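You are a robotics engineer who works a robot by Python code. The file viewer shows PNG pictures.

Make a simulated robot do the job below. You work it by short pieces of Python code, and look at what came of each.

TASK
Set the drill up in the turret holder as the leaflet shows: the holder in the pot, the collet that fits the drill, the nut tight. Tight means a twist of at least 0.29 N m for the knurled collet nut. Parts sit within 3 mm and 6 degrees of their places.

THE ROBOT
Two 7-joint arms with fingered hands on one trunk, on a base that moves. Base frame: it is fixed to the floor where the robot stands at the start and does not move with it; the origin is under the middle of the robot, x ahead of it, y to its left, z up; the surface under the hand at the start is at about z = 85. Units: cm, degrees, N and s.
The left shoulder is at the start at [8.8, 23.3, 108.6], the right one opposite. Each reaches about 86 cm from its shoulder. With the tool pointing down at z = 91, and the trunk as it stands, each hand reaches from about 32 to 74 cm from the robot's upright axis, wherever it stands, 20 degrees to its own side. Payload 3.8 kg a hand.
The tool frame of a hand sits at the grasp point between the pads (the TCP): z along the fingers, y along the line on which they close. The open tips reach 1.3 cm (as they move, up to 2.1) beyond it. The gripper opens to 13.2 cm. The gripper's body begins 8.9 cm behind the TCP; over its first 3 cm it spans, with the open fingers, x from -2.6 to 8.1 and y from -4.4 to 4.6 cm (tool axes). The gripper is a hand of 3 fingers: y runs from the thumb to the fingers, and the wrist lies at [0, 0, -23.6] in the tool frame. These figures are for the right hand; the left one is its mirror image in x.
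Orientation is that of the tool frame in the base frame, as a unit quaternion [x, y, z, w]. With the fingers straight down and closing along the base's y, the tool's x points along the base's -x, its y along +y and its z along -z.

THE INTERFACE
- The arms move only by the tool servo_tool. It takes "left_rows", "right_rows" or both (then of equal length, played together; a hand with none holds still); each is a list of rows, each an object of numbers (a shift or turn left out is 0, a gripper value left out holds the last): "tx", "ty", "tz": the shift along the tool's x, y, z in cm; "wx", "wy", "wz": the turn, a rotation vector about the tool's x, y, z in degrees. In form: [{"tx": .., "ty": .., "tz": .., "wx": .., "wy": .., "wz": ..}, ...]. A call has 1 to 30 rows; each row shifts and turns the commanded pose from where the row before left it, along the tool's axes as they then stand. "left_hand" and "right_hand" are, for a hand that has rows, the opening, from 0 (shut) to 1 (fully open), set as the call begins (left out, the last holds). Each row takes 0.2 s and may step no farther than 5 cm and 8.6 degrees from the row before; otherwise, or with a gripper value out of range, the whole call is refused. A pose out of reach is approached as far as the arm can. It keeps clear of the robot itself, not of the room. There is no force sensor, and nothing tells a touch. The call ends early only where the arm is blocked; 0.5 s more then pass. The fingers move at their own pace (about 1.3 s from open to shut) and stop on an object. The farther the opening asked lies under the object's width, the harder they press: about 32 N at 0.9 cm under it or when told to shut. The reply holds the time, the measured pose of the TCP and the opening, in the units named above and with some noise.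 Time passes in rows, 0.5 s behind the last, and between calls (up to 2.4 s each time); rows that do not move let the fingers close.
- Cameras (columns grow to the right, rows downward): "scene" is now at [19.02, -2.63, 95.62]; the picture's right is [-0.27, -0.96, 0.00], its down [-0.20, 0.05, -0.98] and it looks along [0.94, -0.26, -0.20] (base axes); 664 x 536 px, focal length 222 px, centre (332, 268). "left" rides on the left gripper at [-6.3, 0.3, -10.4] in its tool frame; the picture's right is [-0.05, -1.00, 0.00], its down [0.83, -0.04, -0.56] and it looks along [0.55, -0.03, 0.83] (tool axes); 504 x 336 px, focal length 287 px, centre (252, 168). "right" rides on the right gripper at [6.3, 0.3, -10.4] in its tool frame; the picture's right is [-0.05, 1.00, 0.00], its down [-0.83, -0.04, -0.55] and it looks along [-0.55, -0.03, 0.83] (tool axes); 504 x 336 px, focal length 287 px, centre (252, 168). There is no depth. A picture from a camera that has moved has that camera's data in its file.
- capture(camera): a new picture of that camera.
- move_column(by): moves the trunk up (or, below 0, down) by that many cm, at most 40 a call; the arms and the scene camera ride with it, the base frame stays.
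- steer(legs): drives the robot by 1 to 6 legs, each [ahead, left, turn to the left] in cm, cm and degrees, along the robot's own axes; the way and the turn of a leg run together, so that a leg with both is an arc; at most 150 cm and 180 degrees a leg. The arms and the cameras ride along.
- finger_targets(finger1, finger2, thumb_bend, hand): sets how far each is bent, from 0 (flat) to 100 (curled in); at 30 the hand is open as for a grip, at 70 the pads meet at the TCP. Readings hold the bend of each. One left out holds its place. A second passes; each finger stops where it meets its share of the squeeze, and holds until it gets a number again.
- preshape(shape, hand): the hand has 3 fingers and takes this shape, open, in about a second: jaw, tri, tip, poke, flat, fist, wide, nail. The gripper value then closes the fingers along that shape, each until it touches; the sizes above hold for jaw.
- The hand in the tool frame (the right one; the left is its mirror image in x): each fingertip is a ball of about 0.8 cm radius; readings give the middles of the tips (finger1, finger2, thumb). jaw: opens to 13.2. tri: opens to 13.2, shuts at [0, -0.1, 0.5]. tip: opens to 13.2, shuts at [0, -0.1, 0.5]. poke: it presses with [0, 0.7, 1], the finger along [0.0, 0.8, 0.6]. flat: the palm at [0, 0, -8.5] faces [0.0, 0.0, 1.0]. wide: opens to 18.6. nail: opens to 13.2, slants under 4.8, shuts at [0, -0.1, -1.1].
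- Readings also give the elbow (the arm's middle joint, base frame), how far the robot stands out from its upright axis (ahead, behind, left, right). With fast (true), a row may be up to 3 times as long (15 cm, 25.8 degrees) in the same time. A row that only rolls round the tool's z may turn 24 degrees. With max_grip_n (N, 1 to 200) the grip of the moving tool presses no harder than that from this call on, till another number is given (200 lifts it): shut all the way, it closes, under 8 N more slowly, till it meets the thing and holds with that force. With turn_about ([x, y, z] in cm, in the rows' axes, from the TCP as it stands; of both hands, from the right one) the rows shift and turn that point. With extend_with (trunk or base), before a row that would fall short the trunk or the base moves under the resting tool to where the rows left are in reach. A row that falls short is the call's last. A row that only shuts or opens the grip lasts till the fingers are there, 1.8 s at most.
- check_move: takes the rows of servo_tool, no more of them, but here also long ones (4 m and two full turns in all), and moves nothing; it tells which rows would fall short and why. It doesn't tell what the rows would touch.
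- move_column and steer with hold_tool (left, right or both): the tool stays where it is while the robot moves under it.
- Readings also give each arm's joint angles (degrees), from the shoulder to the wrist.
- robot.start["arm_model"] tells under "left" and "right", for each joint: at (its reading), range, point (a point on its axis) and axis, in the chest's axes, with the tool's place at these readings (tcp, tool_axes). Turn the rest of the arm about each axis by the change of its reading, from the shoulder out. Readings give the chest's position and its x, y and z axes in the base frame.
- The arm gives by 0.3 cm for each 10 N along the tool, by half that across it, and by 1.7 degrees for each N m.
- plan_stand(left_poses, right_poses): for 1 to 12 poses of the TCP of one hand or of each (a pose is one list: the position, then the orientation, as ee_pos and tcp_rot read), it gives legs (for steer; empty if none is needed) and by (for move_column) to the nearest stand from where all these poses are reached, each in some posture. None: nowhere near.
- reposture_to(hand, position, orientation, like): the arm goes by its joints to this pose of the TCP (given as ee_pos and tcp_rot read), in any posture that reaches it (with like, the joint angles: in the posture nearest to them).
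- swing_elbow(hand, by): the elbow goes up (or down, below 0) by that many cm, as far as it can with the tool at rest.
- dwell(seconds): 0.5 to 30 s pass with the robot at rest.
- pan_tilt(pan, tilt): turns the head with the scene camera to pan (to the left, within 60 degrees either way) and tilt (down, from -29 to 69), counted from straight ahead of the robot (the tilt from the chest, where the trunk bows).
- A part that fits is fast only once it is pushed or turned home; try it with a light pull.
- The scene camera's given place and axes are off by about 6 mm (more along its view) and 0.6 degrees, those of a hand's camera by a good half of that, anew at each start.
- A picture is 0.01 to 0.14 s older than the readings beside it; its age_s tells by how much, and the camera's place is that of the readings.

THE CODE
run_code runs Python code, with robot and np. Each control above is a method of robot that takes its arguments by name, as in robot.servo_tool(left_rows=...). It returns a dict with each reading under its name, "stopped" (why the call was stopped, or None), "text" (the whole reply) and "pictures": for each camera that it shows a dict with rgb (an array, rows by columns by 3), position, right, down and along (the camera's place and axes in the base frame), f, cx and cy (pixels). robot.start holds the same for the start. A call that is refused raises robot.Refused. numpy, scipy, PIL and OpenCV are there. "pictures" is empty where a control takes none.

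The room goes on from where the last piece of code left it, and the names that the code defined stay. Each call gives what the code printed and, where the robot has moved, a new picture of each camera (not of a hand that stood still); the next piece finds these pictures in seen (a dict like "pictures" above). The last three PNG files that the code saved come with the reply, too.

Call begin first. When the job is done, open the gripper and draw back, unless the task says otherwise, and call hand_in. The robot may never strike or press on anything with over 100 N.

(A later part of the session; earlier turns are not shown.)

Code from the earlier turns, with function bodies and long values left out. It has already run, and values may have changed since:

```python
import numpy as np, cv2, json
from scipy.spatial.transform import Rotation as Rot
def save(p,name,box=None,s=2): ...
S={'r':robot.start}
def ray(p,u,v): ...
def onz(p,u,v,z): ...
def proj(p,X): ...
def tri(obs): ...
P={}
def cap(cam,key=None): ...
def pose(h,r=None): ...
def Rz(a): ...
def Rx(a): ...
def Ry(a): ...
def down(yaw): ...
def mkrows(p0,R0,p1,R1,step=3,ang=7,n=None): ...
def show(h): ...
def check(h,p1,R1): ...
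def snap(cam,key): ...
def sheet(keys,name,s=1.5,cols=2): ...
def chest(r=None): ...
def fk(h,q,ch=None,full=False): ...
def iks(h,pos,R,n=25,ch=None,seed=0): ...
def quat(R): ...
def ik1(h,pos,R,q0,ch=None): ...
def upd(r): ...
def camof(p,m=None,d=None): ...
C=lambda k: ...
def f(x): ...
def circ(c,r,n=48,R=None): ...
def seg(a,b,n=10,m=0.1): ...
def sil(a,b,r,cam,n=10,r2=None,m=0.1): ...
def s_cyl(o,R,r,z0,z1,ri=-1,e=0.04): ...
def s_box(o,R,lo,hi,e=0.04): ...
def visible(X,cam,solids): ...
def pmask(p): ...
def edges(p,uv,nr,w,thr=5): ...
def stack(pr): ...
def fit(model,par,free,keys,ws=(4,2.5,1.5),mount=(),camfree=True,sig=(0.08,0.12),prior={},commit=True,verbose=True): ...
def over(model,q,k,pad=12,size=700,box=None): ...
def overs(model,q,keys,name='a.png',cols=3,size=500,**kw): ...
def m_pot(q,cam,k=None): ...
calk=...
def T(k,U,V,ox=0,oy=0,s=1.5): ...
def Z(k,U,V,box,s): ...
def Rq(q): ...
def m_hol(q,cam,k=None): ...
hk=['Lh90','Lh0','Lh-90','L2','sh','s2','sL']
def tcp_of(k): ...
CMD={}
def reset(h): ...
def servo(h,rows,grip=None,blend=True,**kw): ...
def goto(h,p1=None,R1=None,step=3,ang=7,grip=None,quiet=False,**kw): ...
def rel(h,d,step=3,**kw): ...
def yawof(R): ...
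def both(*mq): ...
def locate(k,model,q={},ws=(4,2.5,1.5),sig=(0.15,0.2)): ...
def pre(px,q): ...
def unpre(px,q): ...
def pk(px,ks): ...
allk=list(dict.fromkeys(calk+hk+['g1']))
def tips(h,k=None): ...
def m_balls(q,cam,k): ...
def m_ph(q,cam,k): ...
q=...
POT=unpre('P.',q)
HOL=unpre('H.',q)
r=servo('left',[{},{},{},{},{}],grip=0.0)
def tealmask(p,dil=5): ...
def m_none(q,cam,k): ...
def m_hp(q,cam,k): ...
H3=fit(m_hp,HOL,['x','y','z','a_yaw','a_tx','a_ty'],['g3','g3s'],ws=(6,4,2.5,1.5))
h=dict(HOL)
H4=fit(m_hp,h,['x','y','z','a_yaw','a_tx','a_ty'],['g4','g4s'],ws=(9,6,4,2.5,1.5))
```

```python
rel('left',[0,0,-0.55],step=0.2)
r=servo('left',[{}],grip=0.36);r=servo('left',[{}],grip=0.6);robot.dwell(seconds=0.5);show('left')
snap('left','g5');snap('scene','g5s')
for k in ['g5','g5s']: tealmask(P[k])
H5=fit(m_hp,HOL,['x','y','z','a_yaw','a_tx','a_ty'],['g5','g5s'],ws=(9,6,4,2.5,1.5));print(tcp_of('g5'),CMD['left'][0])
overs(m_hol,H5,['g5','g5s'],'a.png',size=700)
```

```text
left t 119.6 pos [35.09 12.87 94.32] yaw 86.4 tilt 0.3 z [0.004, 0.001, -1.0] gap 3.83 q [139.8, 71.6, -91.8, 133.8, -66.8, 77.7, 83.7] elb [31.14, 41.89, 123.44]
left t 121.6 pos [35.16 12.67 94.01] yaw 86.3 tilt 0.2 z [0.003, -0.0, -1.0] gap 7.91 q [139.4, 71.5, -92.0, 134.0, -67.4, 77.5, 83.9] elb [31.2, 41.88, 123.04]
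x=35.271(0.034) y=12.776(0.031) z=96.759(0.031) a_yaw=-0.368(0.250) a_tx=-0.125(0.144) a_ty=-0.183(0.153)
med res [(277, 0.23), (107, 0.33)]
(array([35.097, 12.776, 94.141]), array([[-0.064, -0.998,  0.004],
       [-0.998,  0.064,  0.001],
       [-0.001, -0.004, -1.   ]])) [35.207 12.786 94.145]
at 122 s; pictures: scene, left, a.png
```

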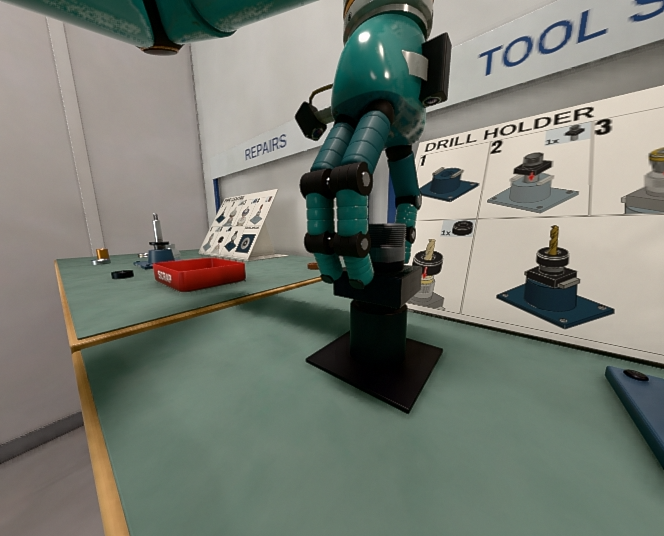

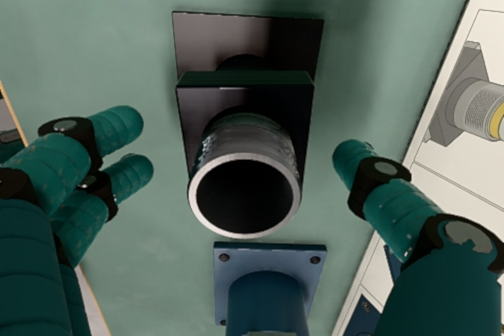

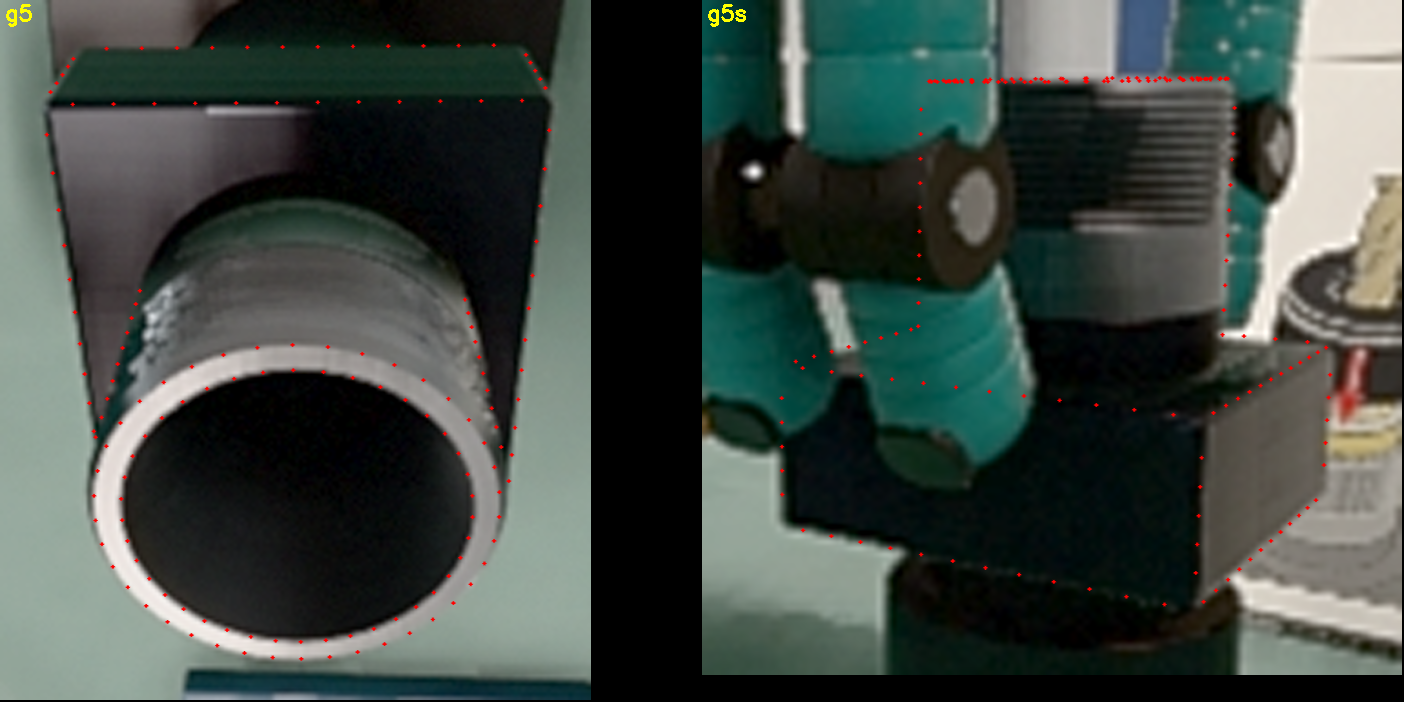

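```python
goto('left',[35.27,12.76,92.3],down(89.6),step=1)
r=servo('left',[{}],grip=0.48)
for F in [3,8,16,200]:
    r=servo('left',[{},{},{},{},{}],grip=0.0,max_grip_n=F);robot.dwell(seconds=0.5);r=upd(robot.dwell(seconds=0.5))
    print(F,r['time_s'],r['left_finger_gap'],r['left_fingertips'],r['left_bend'],r['left_ee_pos'])
def state(tag,H0,ws=(4,2.5,1.5)):
    snap('left',tag);snap('scene',tag+'s')
    for k in [tag,tag+'s']: tealmask(P[k])
    H=fit(m_hp,H0,['x','y','z','a_yaw','a_tx','a_ty'],[tag,tag+'s'],ws=ws,verbose=False)
    t,R=tcp_of(tag)
    print(tag,'hol',np.array([H[k] for k in['x','y','z','a_yaw','a_tx','a_ty']]),'tcp',t,'dz %.2f'%(H['z']-t[2]),S['r']['left_finger_gap'],S['r']['left_fingertips'])
    return H
H=state('g6',H5)
for i in range(3):
    rel('left',[0,0,0.2],quiet=True);H=state('g7%d'%i,H)
```

```text
left t 123.1 pos [35.1  12.74 92.26] yaw 89.5 tilt 0.2 z [0.003, 0.003, -1.0] gap 7.98 q [138.8, 70.6, -94.4, 134.8, -70.0, 75.2, 88.1] elb [31.88, 41.75, 122.77]
3 126.8 5.29 [[-1.17, 3.33, 0.47], [1.16, 3.38, 0.45], [-0.04, -3.65, 0.36]] [55.0, 55.0, 53.0] [35.09, 12.71, 92.26]
8 128.9 5.14 [[-1.17, 3.33, 0.47], [1.16, 3.38, 0.45], [-0.01, -3.58, 0.38]] [55.0, 55.0, 54.0] [35.1, 12.71, 92.25]
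16 131.0 5.08 [[-1.23, 3.18, 0.55], [1.23, 3.16, 0.52], [0.01, -3.54, 0.45]] [55.0, 55.0, 54.0] [35.11, 12.71, 92.23]
200 133.1 4.98 [[-1.23, 3.18, 0.55], [1.23, 3.16, 0.52], [0.01, -3.54, 0.45]] [56.0, 56.0, 54.0] [35.12, 12.71, 92.22]
g6 hol [35.252 12.782 96.776  0.043 -0.178 -0.244] tcp [35.132 12.678 92.384] dz 4.39 4.98 [[-1.23, 3.18, 0.55], [1.23, 3.16, 0.52], [0.01, -3.54, 0.45]]
g70 hol [35.261 12.778 96.775 -0.142 -0.23  -0.223] tcp [35.142 12.677 92.402] dz 4.37 4.98 [[-1.23, 3.18, 0.55], [1.23, 3.16, 0.52], [0.01, -3.54, 0.45]]
g71 hol [35.343 12.795 96.852 -0.261  0.372 -0.254] tcp [35.214 12.804 92.423] dz 4.43 4.94 [[-1.23, 3.18, 0.55], [1.23, 3.16, 0.52], [0.03, -3.41, 0.4]]
g72 hol [35.267 12.719 96.952 -0.104  1.96  -1.077] tcp [35.238 12.809 92.713] dz 4.24 4.93 [[-1.23, 3.18, 0.55], [1.23, 3.16, 0.52], [0.03, -3.41, 0.4]]
at 135 s; pictures: scene, left
```

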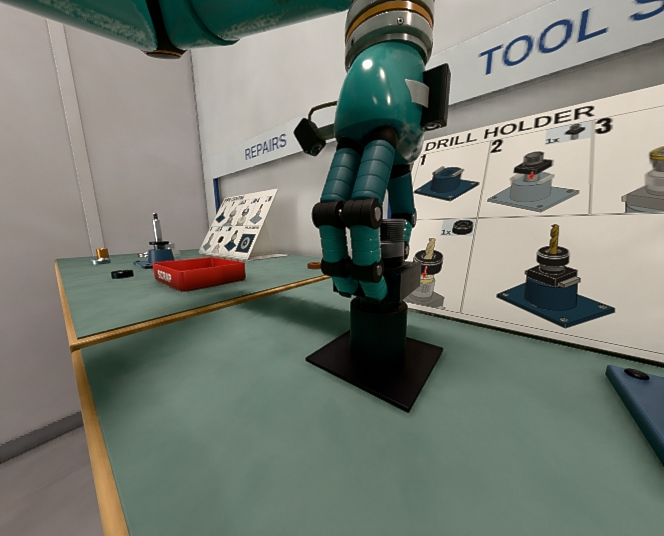

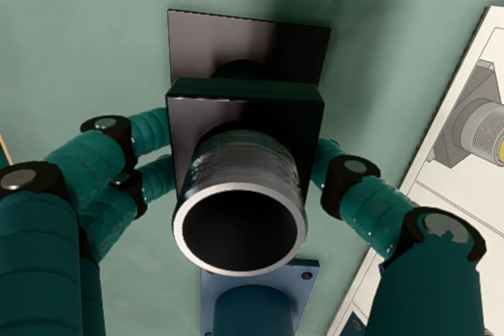

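```python
upd(robot.dwell(seconds=1));H=state('g8',H)
upd(robot.dwell(seconds=2));H=state('g9',H)
rel('left',[0,0,0.2],quiet=True);H=state('g10',H)
upd(robot.dwell(seconds=1));H=state('g11',H)
print(S['r']['text'])
overs(m_hol,H,['g11','g11s'],'a.png',size=700)
```

```text
g8 hol [35.236 12.717 97.07   0.418  1.95  -1.086] tcp [35.253 12.785 92.646] dz 4.42 4.93 [[-1.23, 3.18, 0.55], [1.23, 3.16, 0.52], [0.03, -3.41, 0.4]]
g9 hol [35.235 12.724 97.066  0.071  1.623 -1.062] tcp [35.253 12.805 92.656] dz 4.41 4.93 [[-1.23, 3.18, 0.55], [1.23, 3.16, 0.52], [0.03, -3.41, 0.4]]
g10 hol [35.278 12.834 97.181 -0.393 -0.342 -0.397] tcp [35.218 12.706 92.851] dz 4.33 4.93 [[-1.23, 3.18, 0.55], [1.23, 3.16, 0.52], [0.03, -3.41, 0.4]]
g11 hol [35.293 12.848 97.177 -0.049 -0.536 -0.462] tcp [35.22  12.707 92.841] dz 4.34 4.95 [[-1.23, 3.18, 0.55], [1.23, 3.16, 0.52], [-0.01, -3.53, 0.41]]
time_s: 139.0
left_ee_pos: [35.26, 12.72, 92.74]
left_tcp_rot: [-0.704, 0.71, 0.001, 0.001]
left_finger_gap: 4.95
left_shape: jaw
left_bend: [56.0, 56.0, 54.0]
left_fingertips: [[-1.23, 3.18, 0.55], [1.23, 3.16, 0.52], [-0.01, -3.53, 0.41]]
left_joint angles: [139.1, 70.8, -93.9, 134.5, -69.2, 75.8, 87.6]
left_elbow: [31.39, 41.72, 122.8]
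right_ee_pos: [39.8, -32.29, 105.82]
right_tcp_rot: [1.0, 0.003, 0.002, 0.001]
right_finger_gap: 13.2
right_shape: jaw
right_bend: [30.0, 30.0, 30.0]
right_fingertips: [[1.28, 7.35, 0.46], [-1.21, 7.44, 0.49], [0.07, -7.55, 0.38]]
right_joint angles: [132.2, 99.4, -74.0, 115.0, -61.8, 106.6, -41.1]
right_elbow: [19.62, -51.86, 119.67]
trunk travel left (down, up): [-37.5, 10.6]
robot x, y, heading: [0.29, -0.01, -0.1]
stands out: [48.6, 28.0, 48.7, 59.0]
chest position: [4.1, -0.1, 107.59]
chest axes: [[0.8931, -0.0001, -0.4498], [0.0, 1.0, -0.0001], [0.4498, 0.0001, 0.8931]]
head pan, tilt: [34.9, 10.1]
at 139 s; pictures: scene, a.png
```

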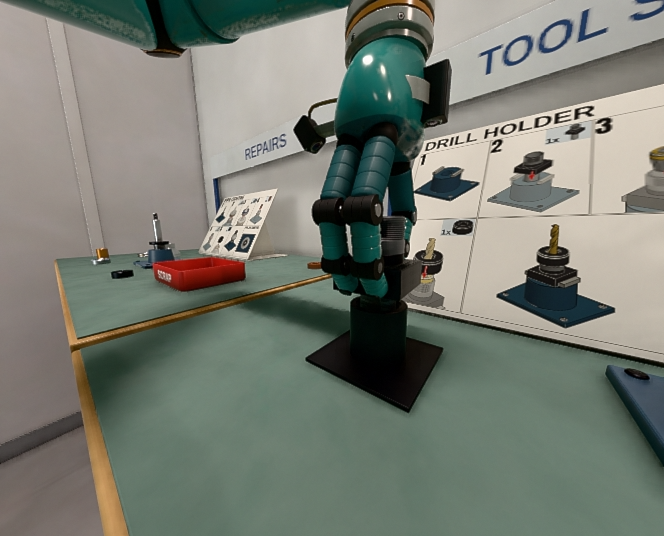

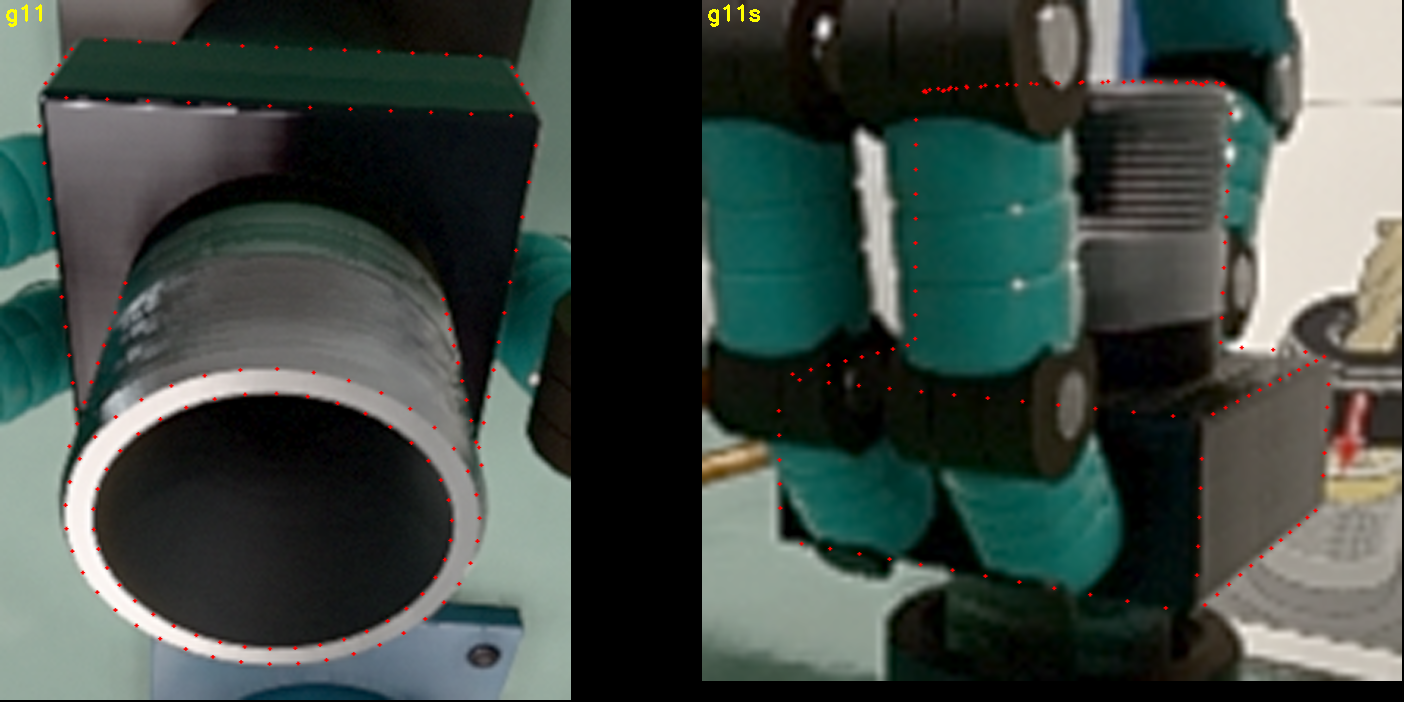

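```python
def gray(k): return cv2.cvtColor(np.asarray(P[k]['rgb']).astype(np.uint8),cv2.COLOR_RGB2GRAY).astype(np.float32)
def track(k0,k1,box,m=25):
    a=gray(k0)[box[1]:box[3],box[0]:box[2]];g=gray(k1)
    x0=max(box[0]-m,0);y0=max(box[1]-m,0);b=g[y0:box[3]+m,x0:box[2]+m]
    res=cv2.matchTemplate(b,a,cv2.TM_CCOEFF_NORMED);j,i=np.unravel_index(res.argmax(),res.shape)
    def sub(v,i): return i+(0.5*(v[i-1]-v[i+1])/(v[i-1]-2*v[i]+v[i+1]) if 0<i<len(v)-1 else 0)
    return np.round([sub(res[j],i)+x0-box[0],sub(res[:,i],j)+y0-box[1],res.max()],2)
RB=(180,178,300,262);FB=(170,70,320,115)
for k in ['g70','g71','g72','g8','g9','g10','g11']: print(k,track('g6',k,RB),track('g6',k,FB))
for i in range(4):
    rel('left',[0,0,0.5],step=0.1,quiet=True);snap('left','g12%d'%i);tr=track('g6','g12%d'%i,RB)
    print(S['r']['left_ee_pos'],S['r']['left_finger_gap'],tr,track('g6','g12%d'%i,FB))
    if abs(tr[1])>7: break
```

```text
g70 [-0.08 -0.5   0.98] [ 0.86 -0.05  0.98]
g71 [-1.74 -2.76  0.99] [ 0.77 -0.99  0.98]
g72 [-1.97 -2.98  0.98] [ 0.27 -1.02  0.97]
g8 [-2.16 -3.    0.99] [ 0.18 -1.01  0.97]
g9 [-2.23 -3.01  0.99] [ 0.17 -1.01  0.97]
g10 [-2.09 -2.58  0.99] [ 0.92 -1.    0.98]
g11 [-1.62 -2.76  0.98] [ 1.09 -1.02  0.98]
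[35.33, 12.79, 93.59] 4.95 [-1.71 -4.84  0.98] [-0.63 -1.8   0.94]
[35.41, 12.83, 93.9] 4.95 [-1.83 -5.46  0.97] [ 0.75 -1.91  0.93]
[35.28, 12.77, 94.34] 4.95 [-1.79 -4.39  0.98] [-0.8  -1.68  0.88]
[35.3, 12.7, 95.03] 4.95 [-1.48 -4.94  0.98] [-1.18 -1.72  0.87]
at 144 s; pictures: scene, left
```

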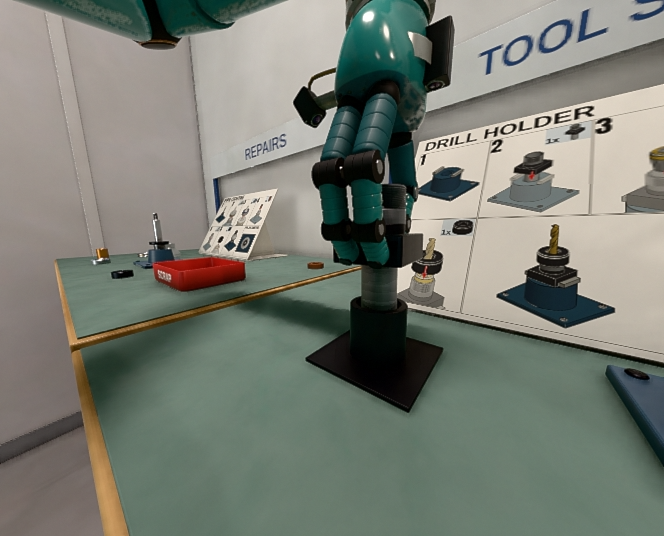

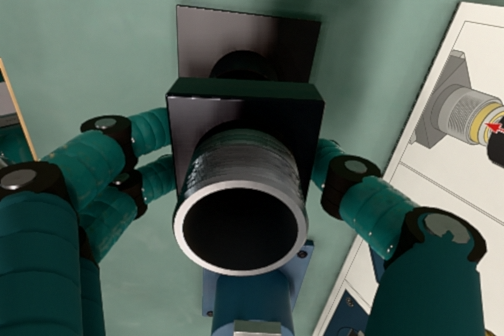

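```python
for i in range(4):
    rel('left',[0,0,1.5],step=0.1,quiet=True);snap('left','g13%d'%i);tr=track('g6','g13%d'%i,RB)
    print(S['r']['left_ee_pos'],S['r']['left_finger_gap'],tr,track('g6','g13%d'%i,FB))
    if abs(tr[1])>10: break
snap('scene','g14s');save(P['g14s'],'a.png',(280,80,480,420),3)
```

```text
[35.25, 12.7, 96.59] 4.95 [-1.7  -4.37  0.96] [-1.45 -1.61  0.82]
[35.21, 12.79, 97.9] 4.94 [-1.25 -4.59  0.96] [-1.68 -1.64  0.77]
[35.1, 12.76, 99.26] 4.94 [-1.35 -4.88  0.96] [-1.41 -1.64  0.76]
[35.26, 12.78, 100.91] 4.94 [-1.36 -5.03  0.96] [-1.09 -1.64  0.72]
at 157 s; pictures: scene, left, a.png
```

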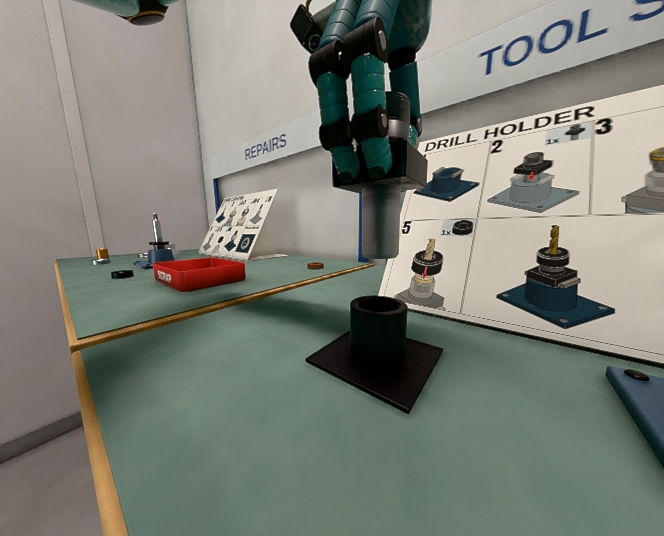

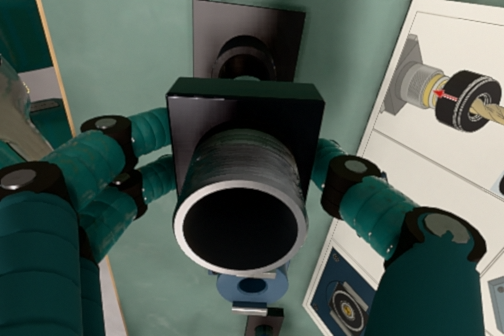

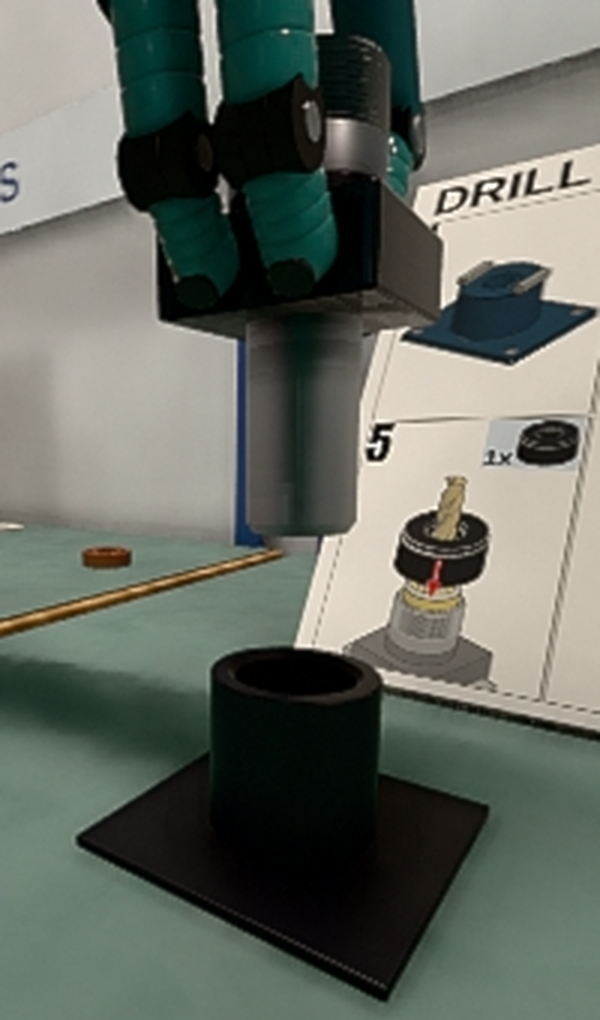

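```python
RV=Rx(35)@down(90);print(RV[:,2])
q_,e=ik1('right',np.array([36.7,-20.5,98]),RV,S['r']['right_joint angles']);print(q_,e)
check('right',[36.7,-24,103],RV)
```

```text
[ 0.     0.574 -0.819]
[ 46.517 104.112  -2.991 127.69  -46.785  68.303  45.301] 3.5887319747728454e-05
every row is in reach
right fingertips at the last pose, as now bent (base frame): [[29.5, -24.5, 101.9], [29.5, -22.5, 103.3], [44.4, -23.6, 102.7]]
at 157 s; pictures: scene
```

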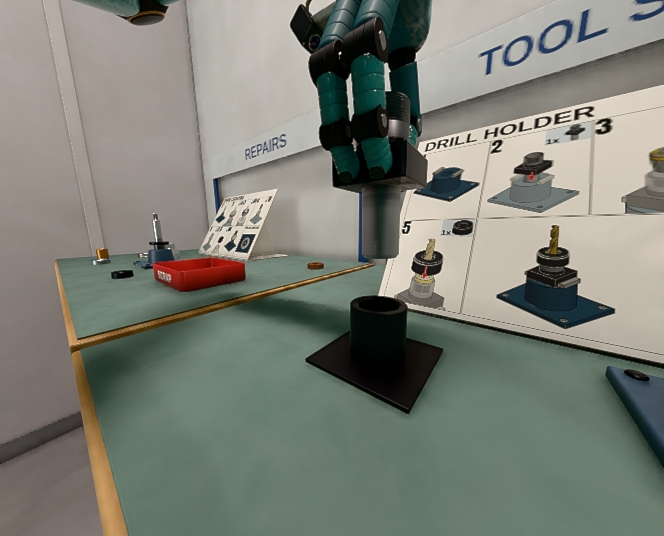

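```python
reset('right')
goto('right',[36.7,-25,104],RV,step=2,ang=6)
goto('right',[36.7,-20.5,98],RV,step=1.5)
upd(robot.pan_tilt(pan=0,tilt=5))
snap('left','g15');print(track('g6','g15',RB));snap('right','g15r');snap('scene','g15s')
```

```text
right t 161.0 pos [ 37.13 -24.86 103.97] yaw 89.7 tilt 35.1 z [0.003, 0.575, -0.818] gap 13.2 q [122.0, 113.5, -75.8, 122.1, -38.9, 76.8, 37.1] elb [12.14, -53.83, 117.65]
right t 162.4 pos [ 36.77 -20.28  98.02] yaw 89.8 tilt 35.1 z [-0.001, 0.574, -0.819] gap 13.2 q [116.3, 109.5, -78.0, 130.9, -45.5, 63.3, 41.3] elb [14.54, -53.75, 117.41]
[ 0.91 -4.76  0.96]
at 164 s; pictures: scene, right
```

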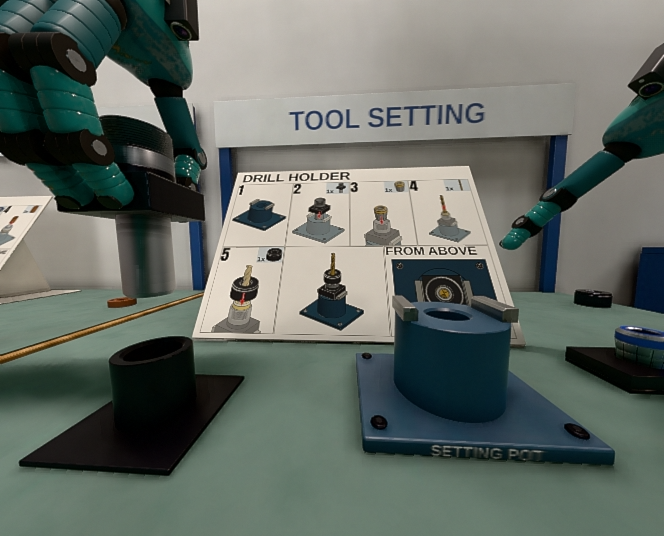

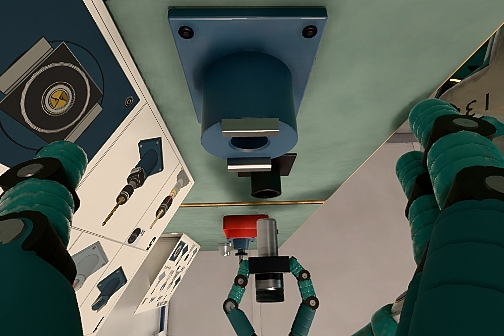

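```python
def ease(h,p1,R1=None,n=25,quiet=False,**kw):
    p0,R0,_=CMD[h];p1=np.array(p1,float);R1=R0 if R1 is None else R1
    rv=Rot.from_matrix(R0.T@R1).as_rotvec();s=(1-np.cos(np.linspace(0,np.pi,n+1)))/2;rows=[]
    for a,b in zip(s[:-1],s[1:]):
        Ra=R0@Rot.from_rotvec(rv*a).as_matrix();t=Ra.T@((p1-p0)*(b-a));w=np.degrees(rv*(b-a))
        rows.append(dict(tx=float(t[0]),ty=float(t[1]),tz=float(t[2]),wx=float(w[0]),wy=float(w[1]),wz=float(w[2])))
    r=servo(h,rows,**kw)
    if not quiet: show(h)
    return r
rel('left',[0,0,0.7],step=0.1)
p0=CMD['left'][0]
ease('left',[36.0,1.6,p0[2]],down(88),n=28)
snap('left','g16');tr=track('g6','g16',RB);print(tr)
if abs(tr[1])<8:
    ease('left',[36.72,-9.41,p0[2]],down(86.1),n=28)
upd(robot.pan_tilt(pan=-20,tilt=5))
snap('left','h1');print(track('g6','h1',RB));snap('right','h1r');snap('scene','h1s')
save(P['h1r'],'a.png',(130,0,380,336),3);save(P['h1s'],'b.png',(230,100,480,440),3)
```

```text
left t 165.7 pos [ 35.34  12.73 101.53] yaw 89.5 tilt 0.3 z [0.001, 0.004, -1.0] gap 4.93 q [146.7, 72.9, -87.1, 127.5, -56.4, 86.1, 82.6] elb [29.18, 41.87, 125.65]
left t 171.7 pos [ 36.06   1.59 101.62] yaw 87.9 tilt 0.4 z [-0.003, -0.006, -1.0] gap 4.93 q [148.1, 52.2, -86.2, 114.8, -56.2, 82.6, 88.9] elb [34.04, 31.51, 127.58]
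[ 1.16 -5.04  0.97]
left t 177.8 pos [ 36.75  -9.63 101.9 ] yaw 86.0 tilt 0.2 z [-0.0, -0.003, -1.0] gap 4.93 q [149.5, 32.4, -85.8, 95.6, -56.3, 83.2, 87.9] elb [35.3, 20.51, 127.09]
[ 1.5  -5.74  0.96]
at 179 s; pictures: scene, left, a.png, b.png
```

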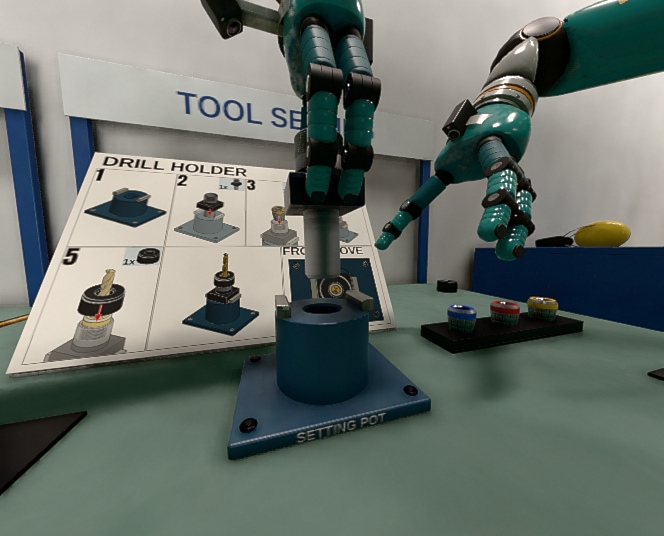

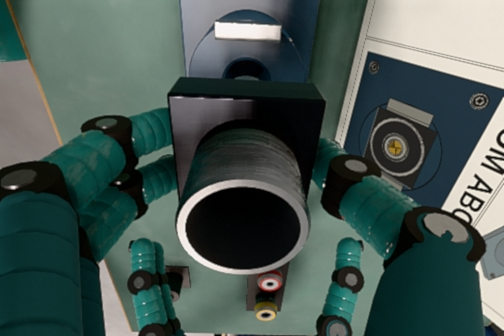

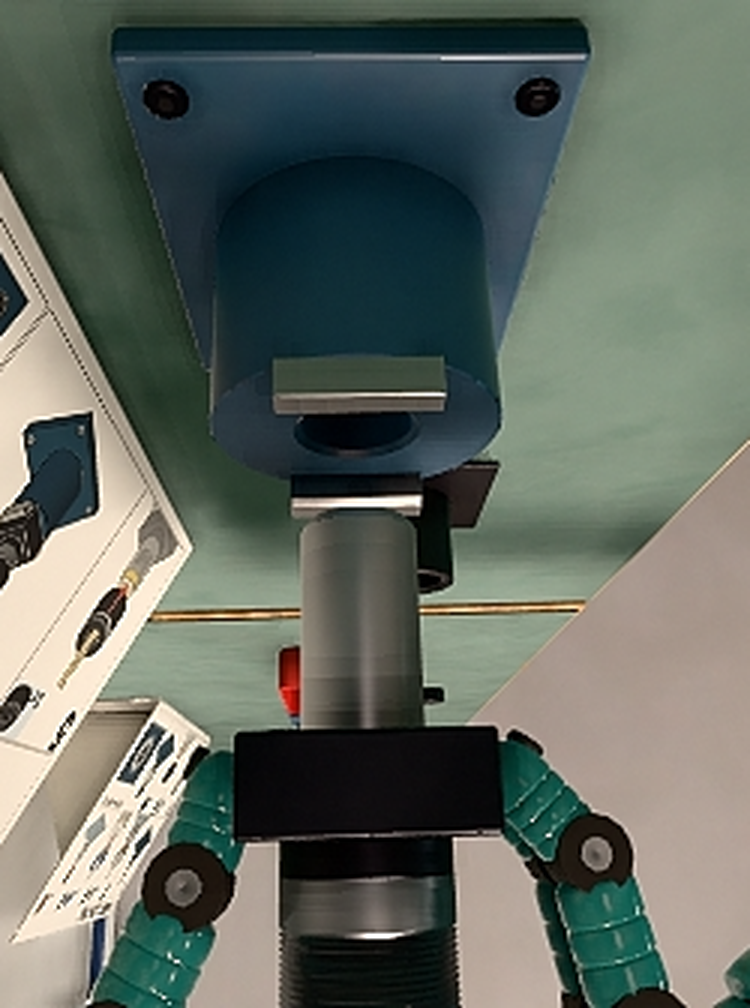

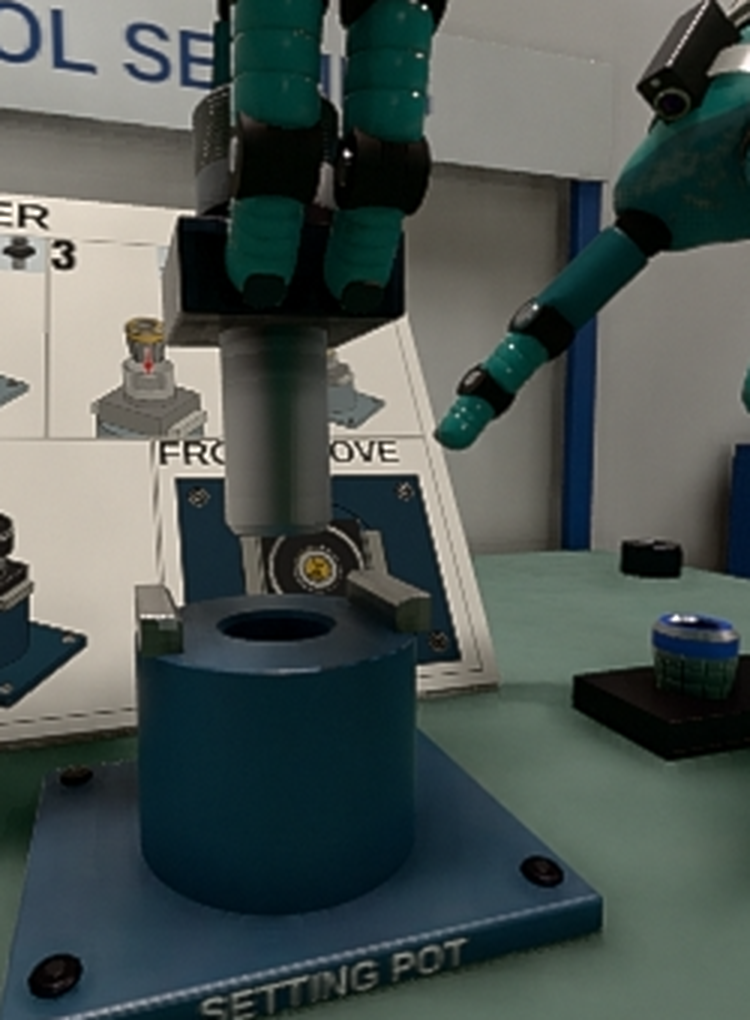

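```python
def m_hol(q,cam,k=None):
    o=np.array([q['x'],q['y'],q['z']]);R=Rq(q);W=lambda *v:o+R@np.array(v,float)   # o = top centre
    z1=-q['h1'];z2=z1-q['h2'];z3=z2-q['h3'];a,b=q['fa'],q['fb']
    steep=(cam[2]-o[2])>0.3*np.linalg.norm(cam[:2]-o[:2])
    kk=P[k].setdefault('steep',steep) if k else steep
    pr=[sil(o,W(0,0,z1),q['rn'],cam,12)]
    if kk and not q.get('noring'): pr+=[circ(o,q['ri'],40,R)]
    cs=[(a,b),(-a,b),(-a,-b),(a,-b)]
    for i in range(4):
        for z in(z1,z2): pr.append(seg(W(*cs[i],z),W(*cs[(i+1)%4],z),12,0.06))
        pr.append(seg(W(*cs[i],z1),W(*cs[i],z2),5,0.2))
    so=[s_cyl(o,R,q['rn'],z1,0,q['ri']),s_box(o,R,[-a,-b,z2],[a,b,z1]),s_cyl(o,R,q['rs'],z3,z2)]
    if q.get('shank'): pr+=[sil(W(0,0,z2),W(0,0,z3),q['rs'],cam,20,m=0.07),circ(W(0,0,z3),q['rs']-q.get('ch',0.15),30,R)]
    return pr,so
for k in['h1','h1s','h1r']: tealmask(P[k])
locate('h1r',m_pot,POT);locate('h1s',m_pot,POT)
H=dict(HOL);H.update(x=36.7,y=-9.45,z=106.0,a_yaw=-3.7,shank=1,h3=5.5)
H=fit(m_hp,H,['x','y','z','a_yaw','a_tx','a_ty','h3','rs'],['h1','h1s','h1r'],ws=(6,4,2.5,1.5),sig=(0.12,0.2))
def bottom(H): return np.array([H['x'],H['y'],H['z']])+Rq(H)@[0,0,-H['h1']-H['h2']-H['h3']]
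print(bottom(H),tcp_of('h1')[0],CMD['left'][0]);overs(m_hp,H,['h1','h1s','h1r'],size=500)
```

```text
h1r n 247 tcp [ 36.64  -20.187  98.113] yaw 90.05 z [-0.002  0.572 -0.821] d [-0.023 -0.078 -0.062 -0.133 -0.039  0.146]
h1s n 265 d [ 0.019 -0.036 -0.005 -0.005 -0.034 -0.057]
x=36.837(0.025) y=-9.261(0.023) z=106.017(0.015) a_yaw=-4.190(0.255) a_tx=-1.384(0.133) a_ty=0.407(0.124) h3=5.482(0.022) rs=1.491(0.009)
med res [(209, 0.23), (398, 0.27), (351, 0.29)]
[36.757 -9.533 94.769] [ 36.658  -9.46  101.751] [ 36.725  -9.445 101.653]
at 179 s; pictures: a.png
```

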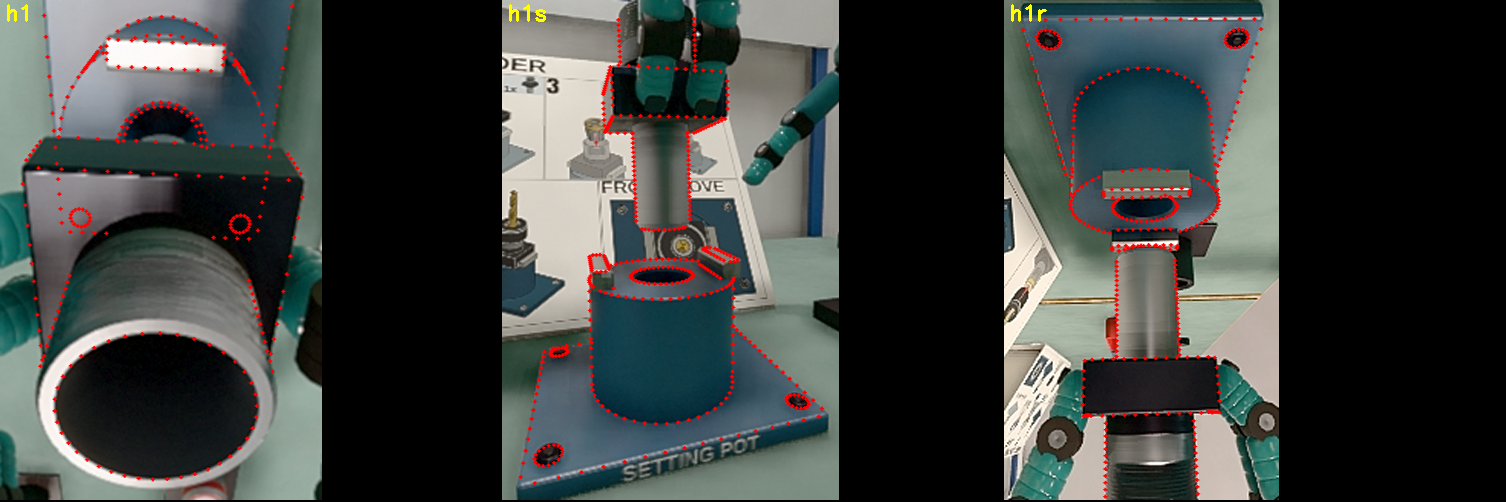

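```python
def carry(h,o,R,o2,R2,n=15,**kw):
    p0,R0,_=CMD[h];dR=R2@R.T
    return ease(h,np.array(o2)+dR@(p0-o),dR@R0,n=n,**kw)
PC=np.array([POT['x'],POT['y'],0]);RP=Rz(POT['a_yaw'])
def hstate(tag,H0,ws=(4,2.5,1.5)):
    snap('left',tag);snap('scene',tag+'s');snap('right',tag+'r')
    ks=[tag,tag+'s',tag+'r']
    for k in ks: tealmask(P[k])
    H=fit(m_hp,H0,['x','y','z','a_yaw','a_tx','a_ty'],ks,ws=ws,verbose=False,sig=(0.12,0.2))
    t,R=tcp_of(tag)
    print(tag,'top',np.array([H[k] for k in['x','y','z','a_yaw','a_tx','a_ty']]),'bottom-pot',bottom(H)-PC,'tcp',t,'cmd',CMD['left'][0],S['r']['left_finger_gap'],track('g6',tag,RB))
    return H
def nominal(H,zb):
    H=dict(H);H.update(x=POT['x'],y=POT['y'],z=zb+H['h1']+H['h2']+H['h3'],a_tx=0,a_ty=0,a_yaw=POT['a_yaw']);return H
carry('left',bottom(H),Rq(H),PC+[0,0,92.55],RP,n=22,blend=False)
robot.dwell(seconds=0.5)
H=hstate('h2',nominal(H,92.55));overs(m_hp,H,['h2','h2s','h2r'],size=500)
```

```text
left t 183.4 pos [36.58 -9.49 99.66] yaw 86.4 tilt 1.3 z [0.004, 0.023, -1.0] gap 4.93 q [148.6, 30.9, -87.3, 96.8, -57.9, 81.9, 89.7] elb [35.67, 19.75, 126.48]
h2 top [ 36.67   -9.353 103.879  -3.46   -0.199   0.215] bottom-pot [-0.096  0.02  92.627] tcp [36.502 -9.474 99.596] cmd [36.643 -9.491 99.434] 4.93 [ 1.56 -5.96  0.96]
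at 184 s; pictures: scene, left, a.png
```

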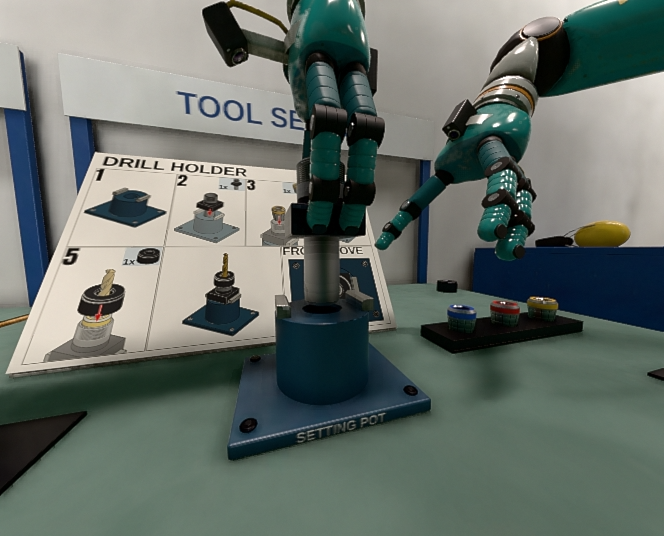

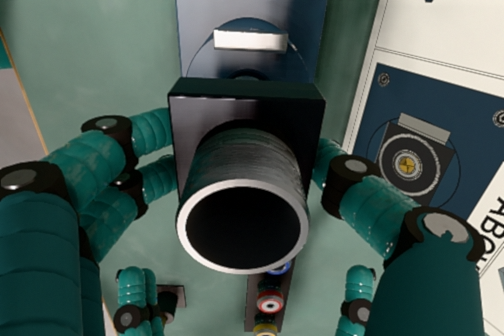

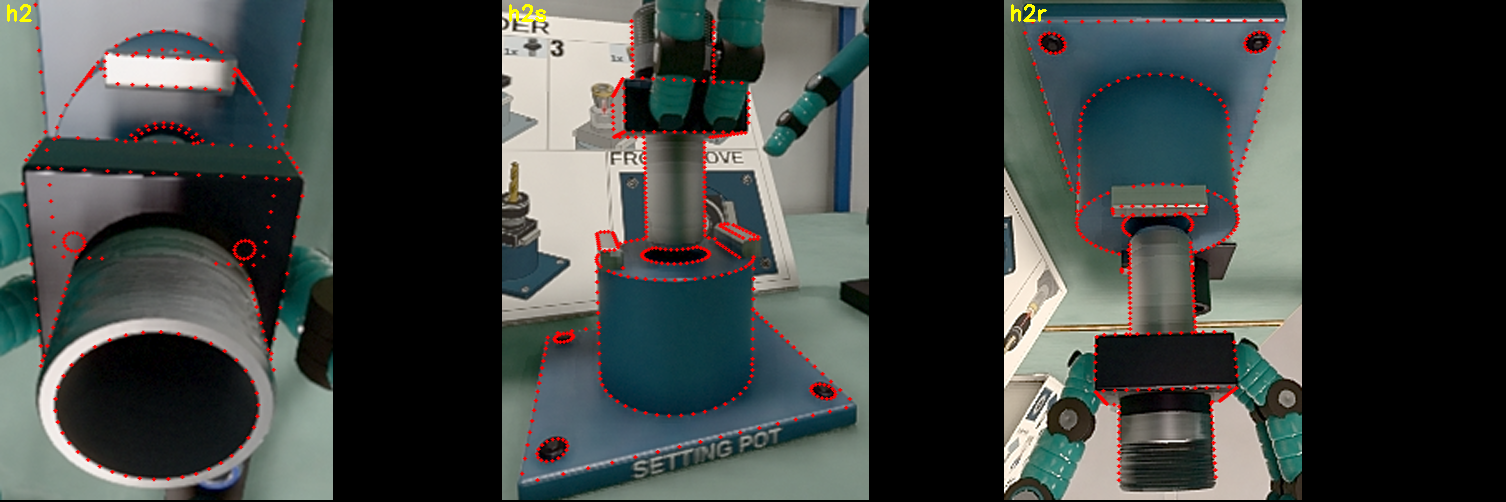

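```python
carry('left',bottom(H),Rq(H),PC+[0,0,92.3],RP,n=6,blend=False,quiet=True)
H=hstate('h3',nominal(H,92.3))
rel('left',[0,0,-1.3],step=0.13,blend=False)
H=hstate('h4',nominal(H,91.0))
```

```text
h3 top [ 36.722  -9.294 103.523  -3.304  -0.25    0.086] bottom-pot [-0.018  0.069 92.271] tcp [36.557 -9.417 99.243] cmd [36.712 -9.534 99.107] 4.93 [ 1.53 -6.01  0.96]
left t 187.8 pos [36.8  -9.47 97.94] yaw 86.4 tilt 1.3 z [0.004, 0.023, -1.0] gap 4.93 q [147.3, 30.5, -88.3, 98.0, -59.5, 80.1, 90.5] elb [36.19, 19.65, 125.75]
h4 top [ 36.693  -9.34  102.171  -3.419  -0.178  -0.033] bottom-pot [-0.024  0.037 90.919] tcp [36.53  -9.471 97.885] cmd [36.712 -9.534 97.807] 4.93 [ 1.61 -6.09  0.96]
at 188 s; pictures: scene, left
```

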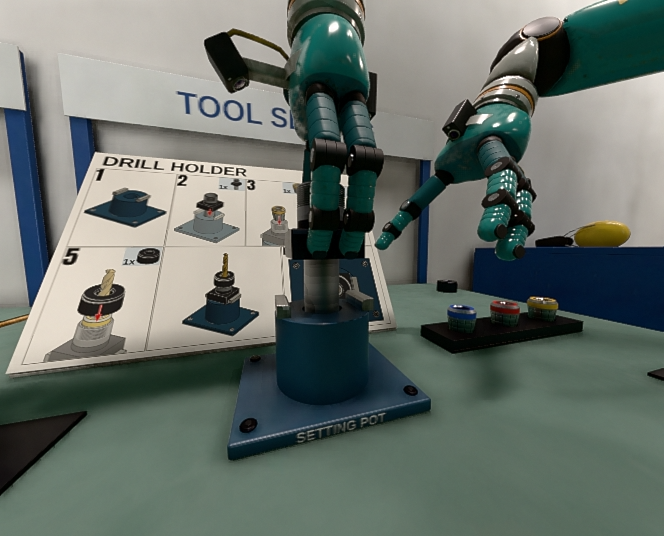

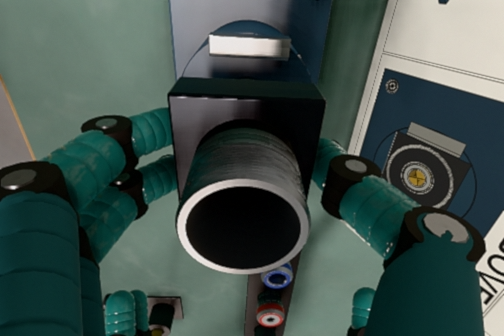

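```python
rel('left',[0,0,-3.0],step=0.15,blend=False)
H=hstate('h5',nominal(H,87.95))
if abs(bottom(H)[2]-87.92)<0.25 and abs(H['a_yaw']-POT['a_yaw'])<1.2:
    rel('left',[0,0,-1.0],step=0.1,blend=False)
    H=hstate('h6',nominal(H,86.95))
    rel('left',[0,0,-(bottom(H)[2]-86.55)-0.3],step=0.1,blend=False)
    H=hstate('h7',nominal(H,86.55))
    overs(m_hp,H,['h7','h7s','h7r'],size=500)
```

```text
left t 192.2 pos [36.73 -9.54 94.98] yaw 86.3 tilt 1.6 z [0.011, 0.027, -1.0] gap 4.93 q [145.6, 29.4, -90.9, 100.2, -62.3, 76.5, 92.1] elb [36.39, 18.97, 124.94]
h5 top [36.676 -9.355 99.201 -3.241  0.287 -0.667] bottom-pot [ 0.084  0.113 87.95 ] tcp [36.583 -9.39  94.822] cmd [36.712 -9.534 94.807] 4.93 [ 1.79 -9.46  0.93]
left t 194.7 pos [36.61 -9.51 93.96] yaw 86.4 tilt 1.5 z [0.011, 0.024, -1.0] gap 4.93 q [144.9, 29.2, -91.4, 100.7, -63.1, 75.6, 92.6] elb [36.88, 18.95, 124.35]
h6 top [36.732 -9.258 98.226 -3.107 -1.241 -0.183] bottom-pot [ 0.045 -0.09  86.977] tcp [36.583 -9.412 93.987] cmd [36.712 -9.534 93.807] 4.93 [ 2.23 -8.66  0.94]
left t 196.6 pos [36.61 -9.47 93.52] yaw 86.4 tilt 1.5 z [0.011, 0.024, -1.0] gap 4.93 q [144.4, 29.1, -91.6, 100.8, -63.6, 75.1, 92.7] elb [36.89, 18.81, 124.15]
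h7 top [36.755 -9.323 97.795 -3.14  -0.656  0.085] bottom-pot [ 0.015 -0.04  86.544] tcp [36.589 -9.42  93.525] cmd [36.712 -9.534 93.08 ] 4.93 [ 2.73 -5.75  0.95]
at 197 s; pictures: scene, left, a.png
```

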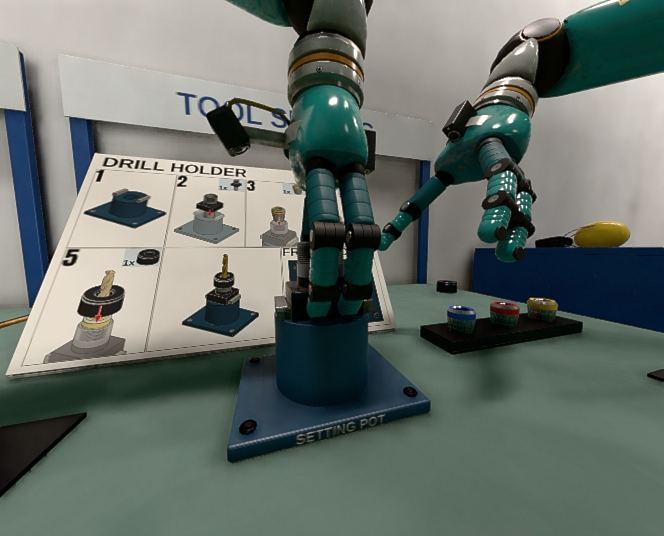

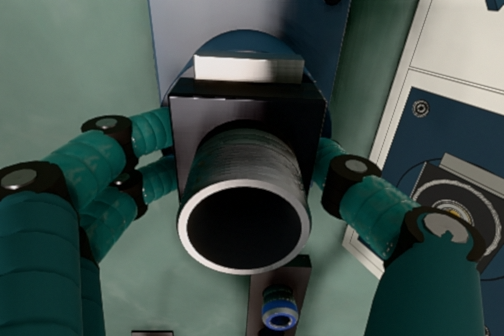

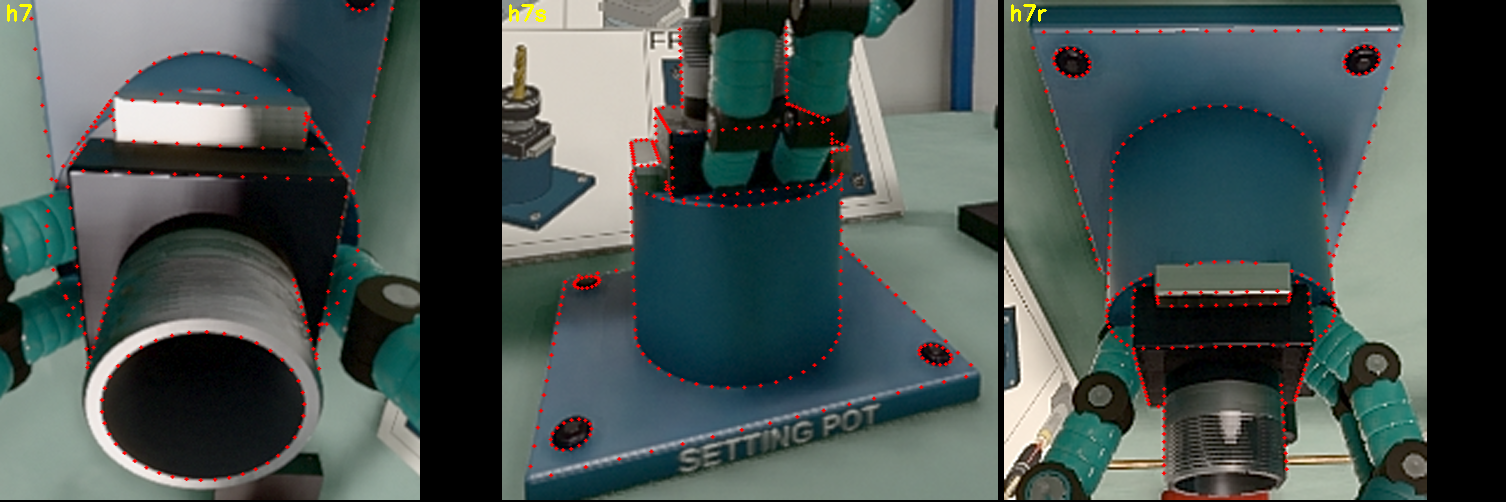

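```python
servo('left',[{}],grip=0.42);rel('left',[0,0,0.3],quiet=True,blend=False);servo('left',[{}],grip=0.7)
goto('left',[36.7,-9.4,104],down(86),step=1.5)
snap('left','h8');snap('right','h8r');snap('scene','h8s')
LV=Rx(-35)@down(90);print(LV[:,2])
goto('left',[36.7,0,106],down(90),grip=1.0)
goto('left',[36.7,4,103],LV)
robot.dwell(seconds=0.5);snap('left','h9')
ks=['h8','h8r','h8s','h9']
for k in ks: tealmask(P[k])
H=nominal(H,86.55);H['shank']=0
H=fit(m_hp,H,['x','y','z','a_yaw','a_tx','a_ty'],ks,ws=(4,2.5,1.5),sig=(0.12,0.2));overs(m_hp,H,ks,cols=2,size=600)
```

```text
left t 201.7 pos [ 36.87  -9.34 104.17] yaw 85.9 tilt 0.2 z [0.003, -0.0, -1.0] gap 9.23 q [151.2, 33.1, -84.9, 93.7, -54.6, 85.8, 86.5] elb [34.6, 20.74, 128.22]
[ 0.    -0.574 -0.819]
left t 203.2 pos [ 36.67   0.15 105.84] yaw 89.8 tilt 0.2 z [-0.003, 0.0, -1.0] gap 13.22 q [151.0, 49.7, -84.7, 107.3, -52.7, 87.4, 88.1] elb [33.48, 30.0, 129.05]
left t 204.9 pos [ 36.78   4.02 103.06] yaw 90.3 tilt 35.2 z [0.006, -0.577, -0.817] gap 13.22 q [130.9, 81.2, -76.5, 130.4, -55.7, 56.2, 76.4] elb [28.14, 46.28, 120.81]
x=36.767(0.015) y=-9.328(0.016) z=97.825(0.014) a_yaw=-3.475(0.231) a_tx=-0.097(0.203) a_ty=0.238(0.177)
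med res [(278, 0.26), (255, 0.28), (283, 0.35), (290, 0.27)]
at 205 s; pictures: scene, left, a.png
```

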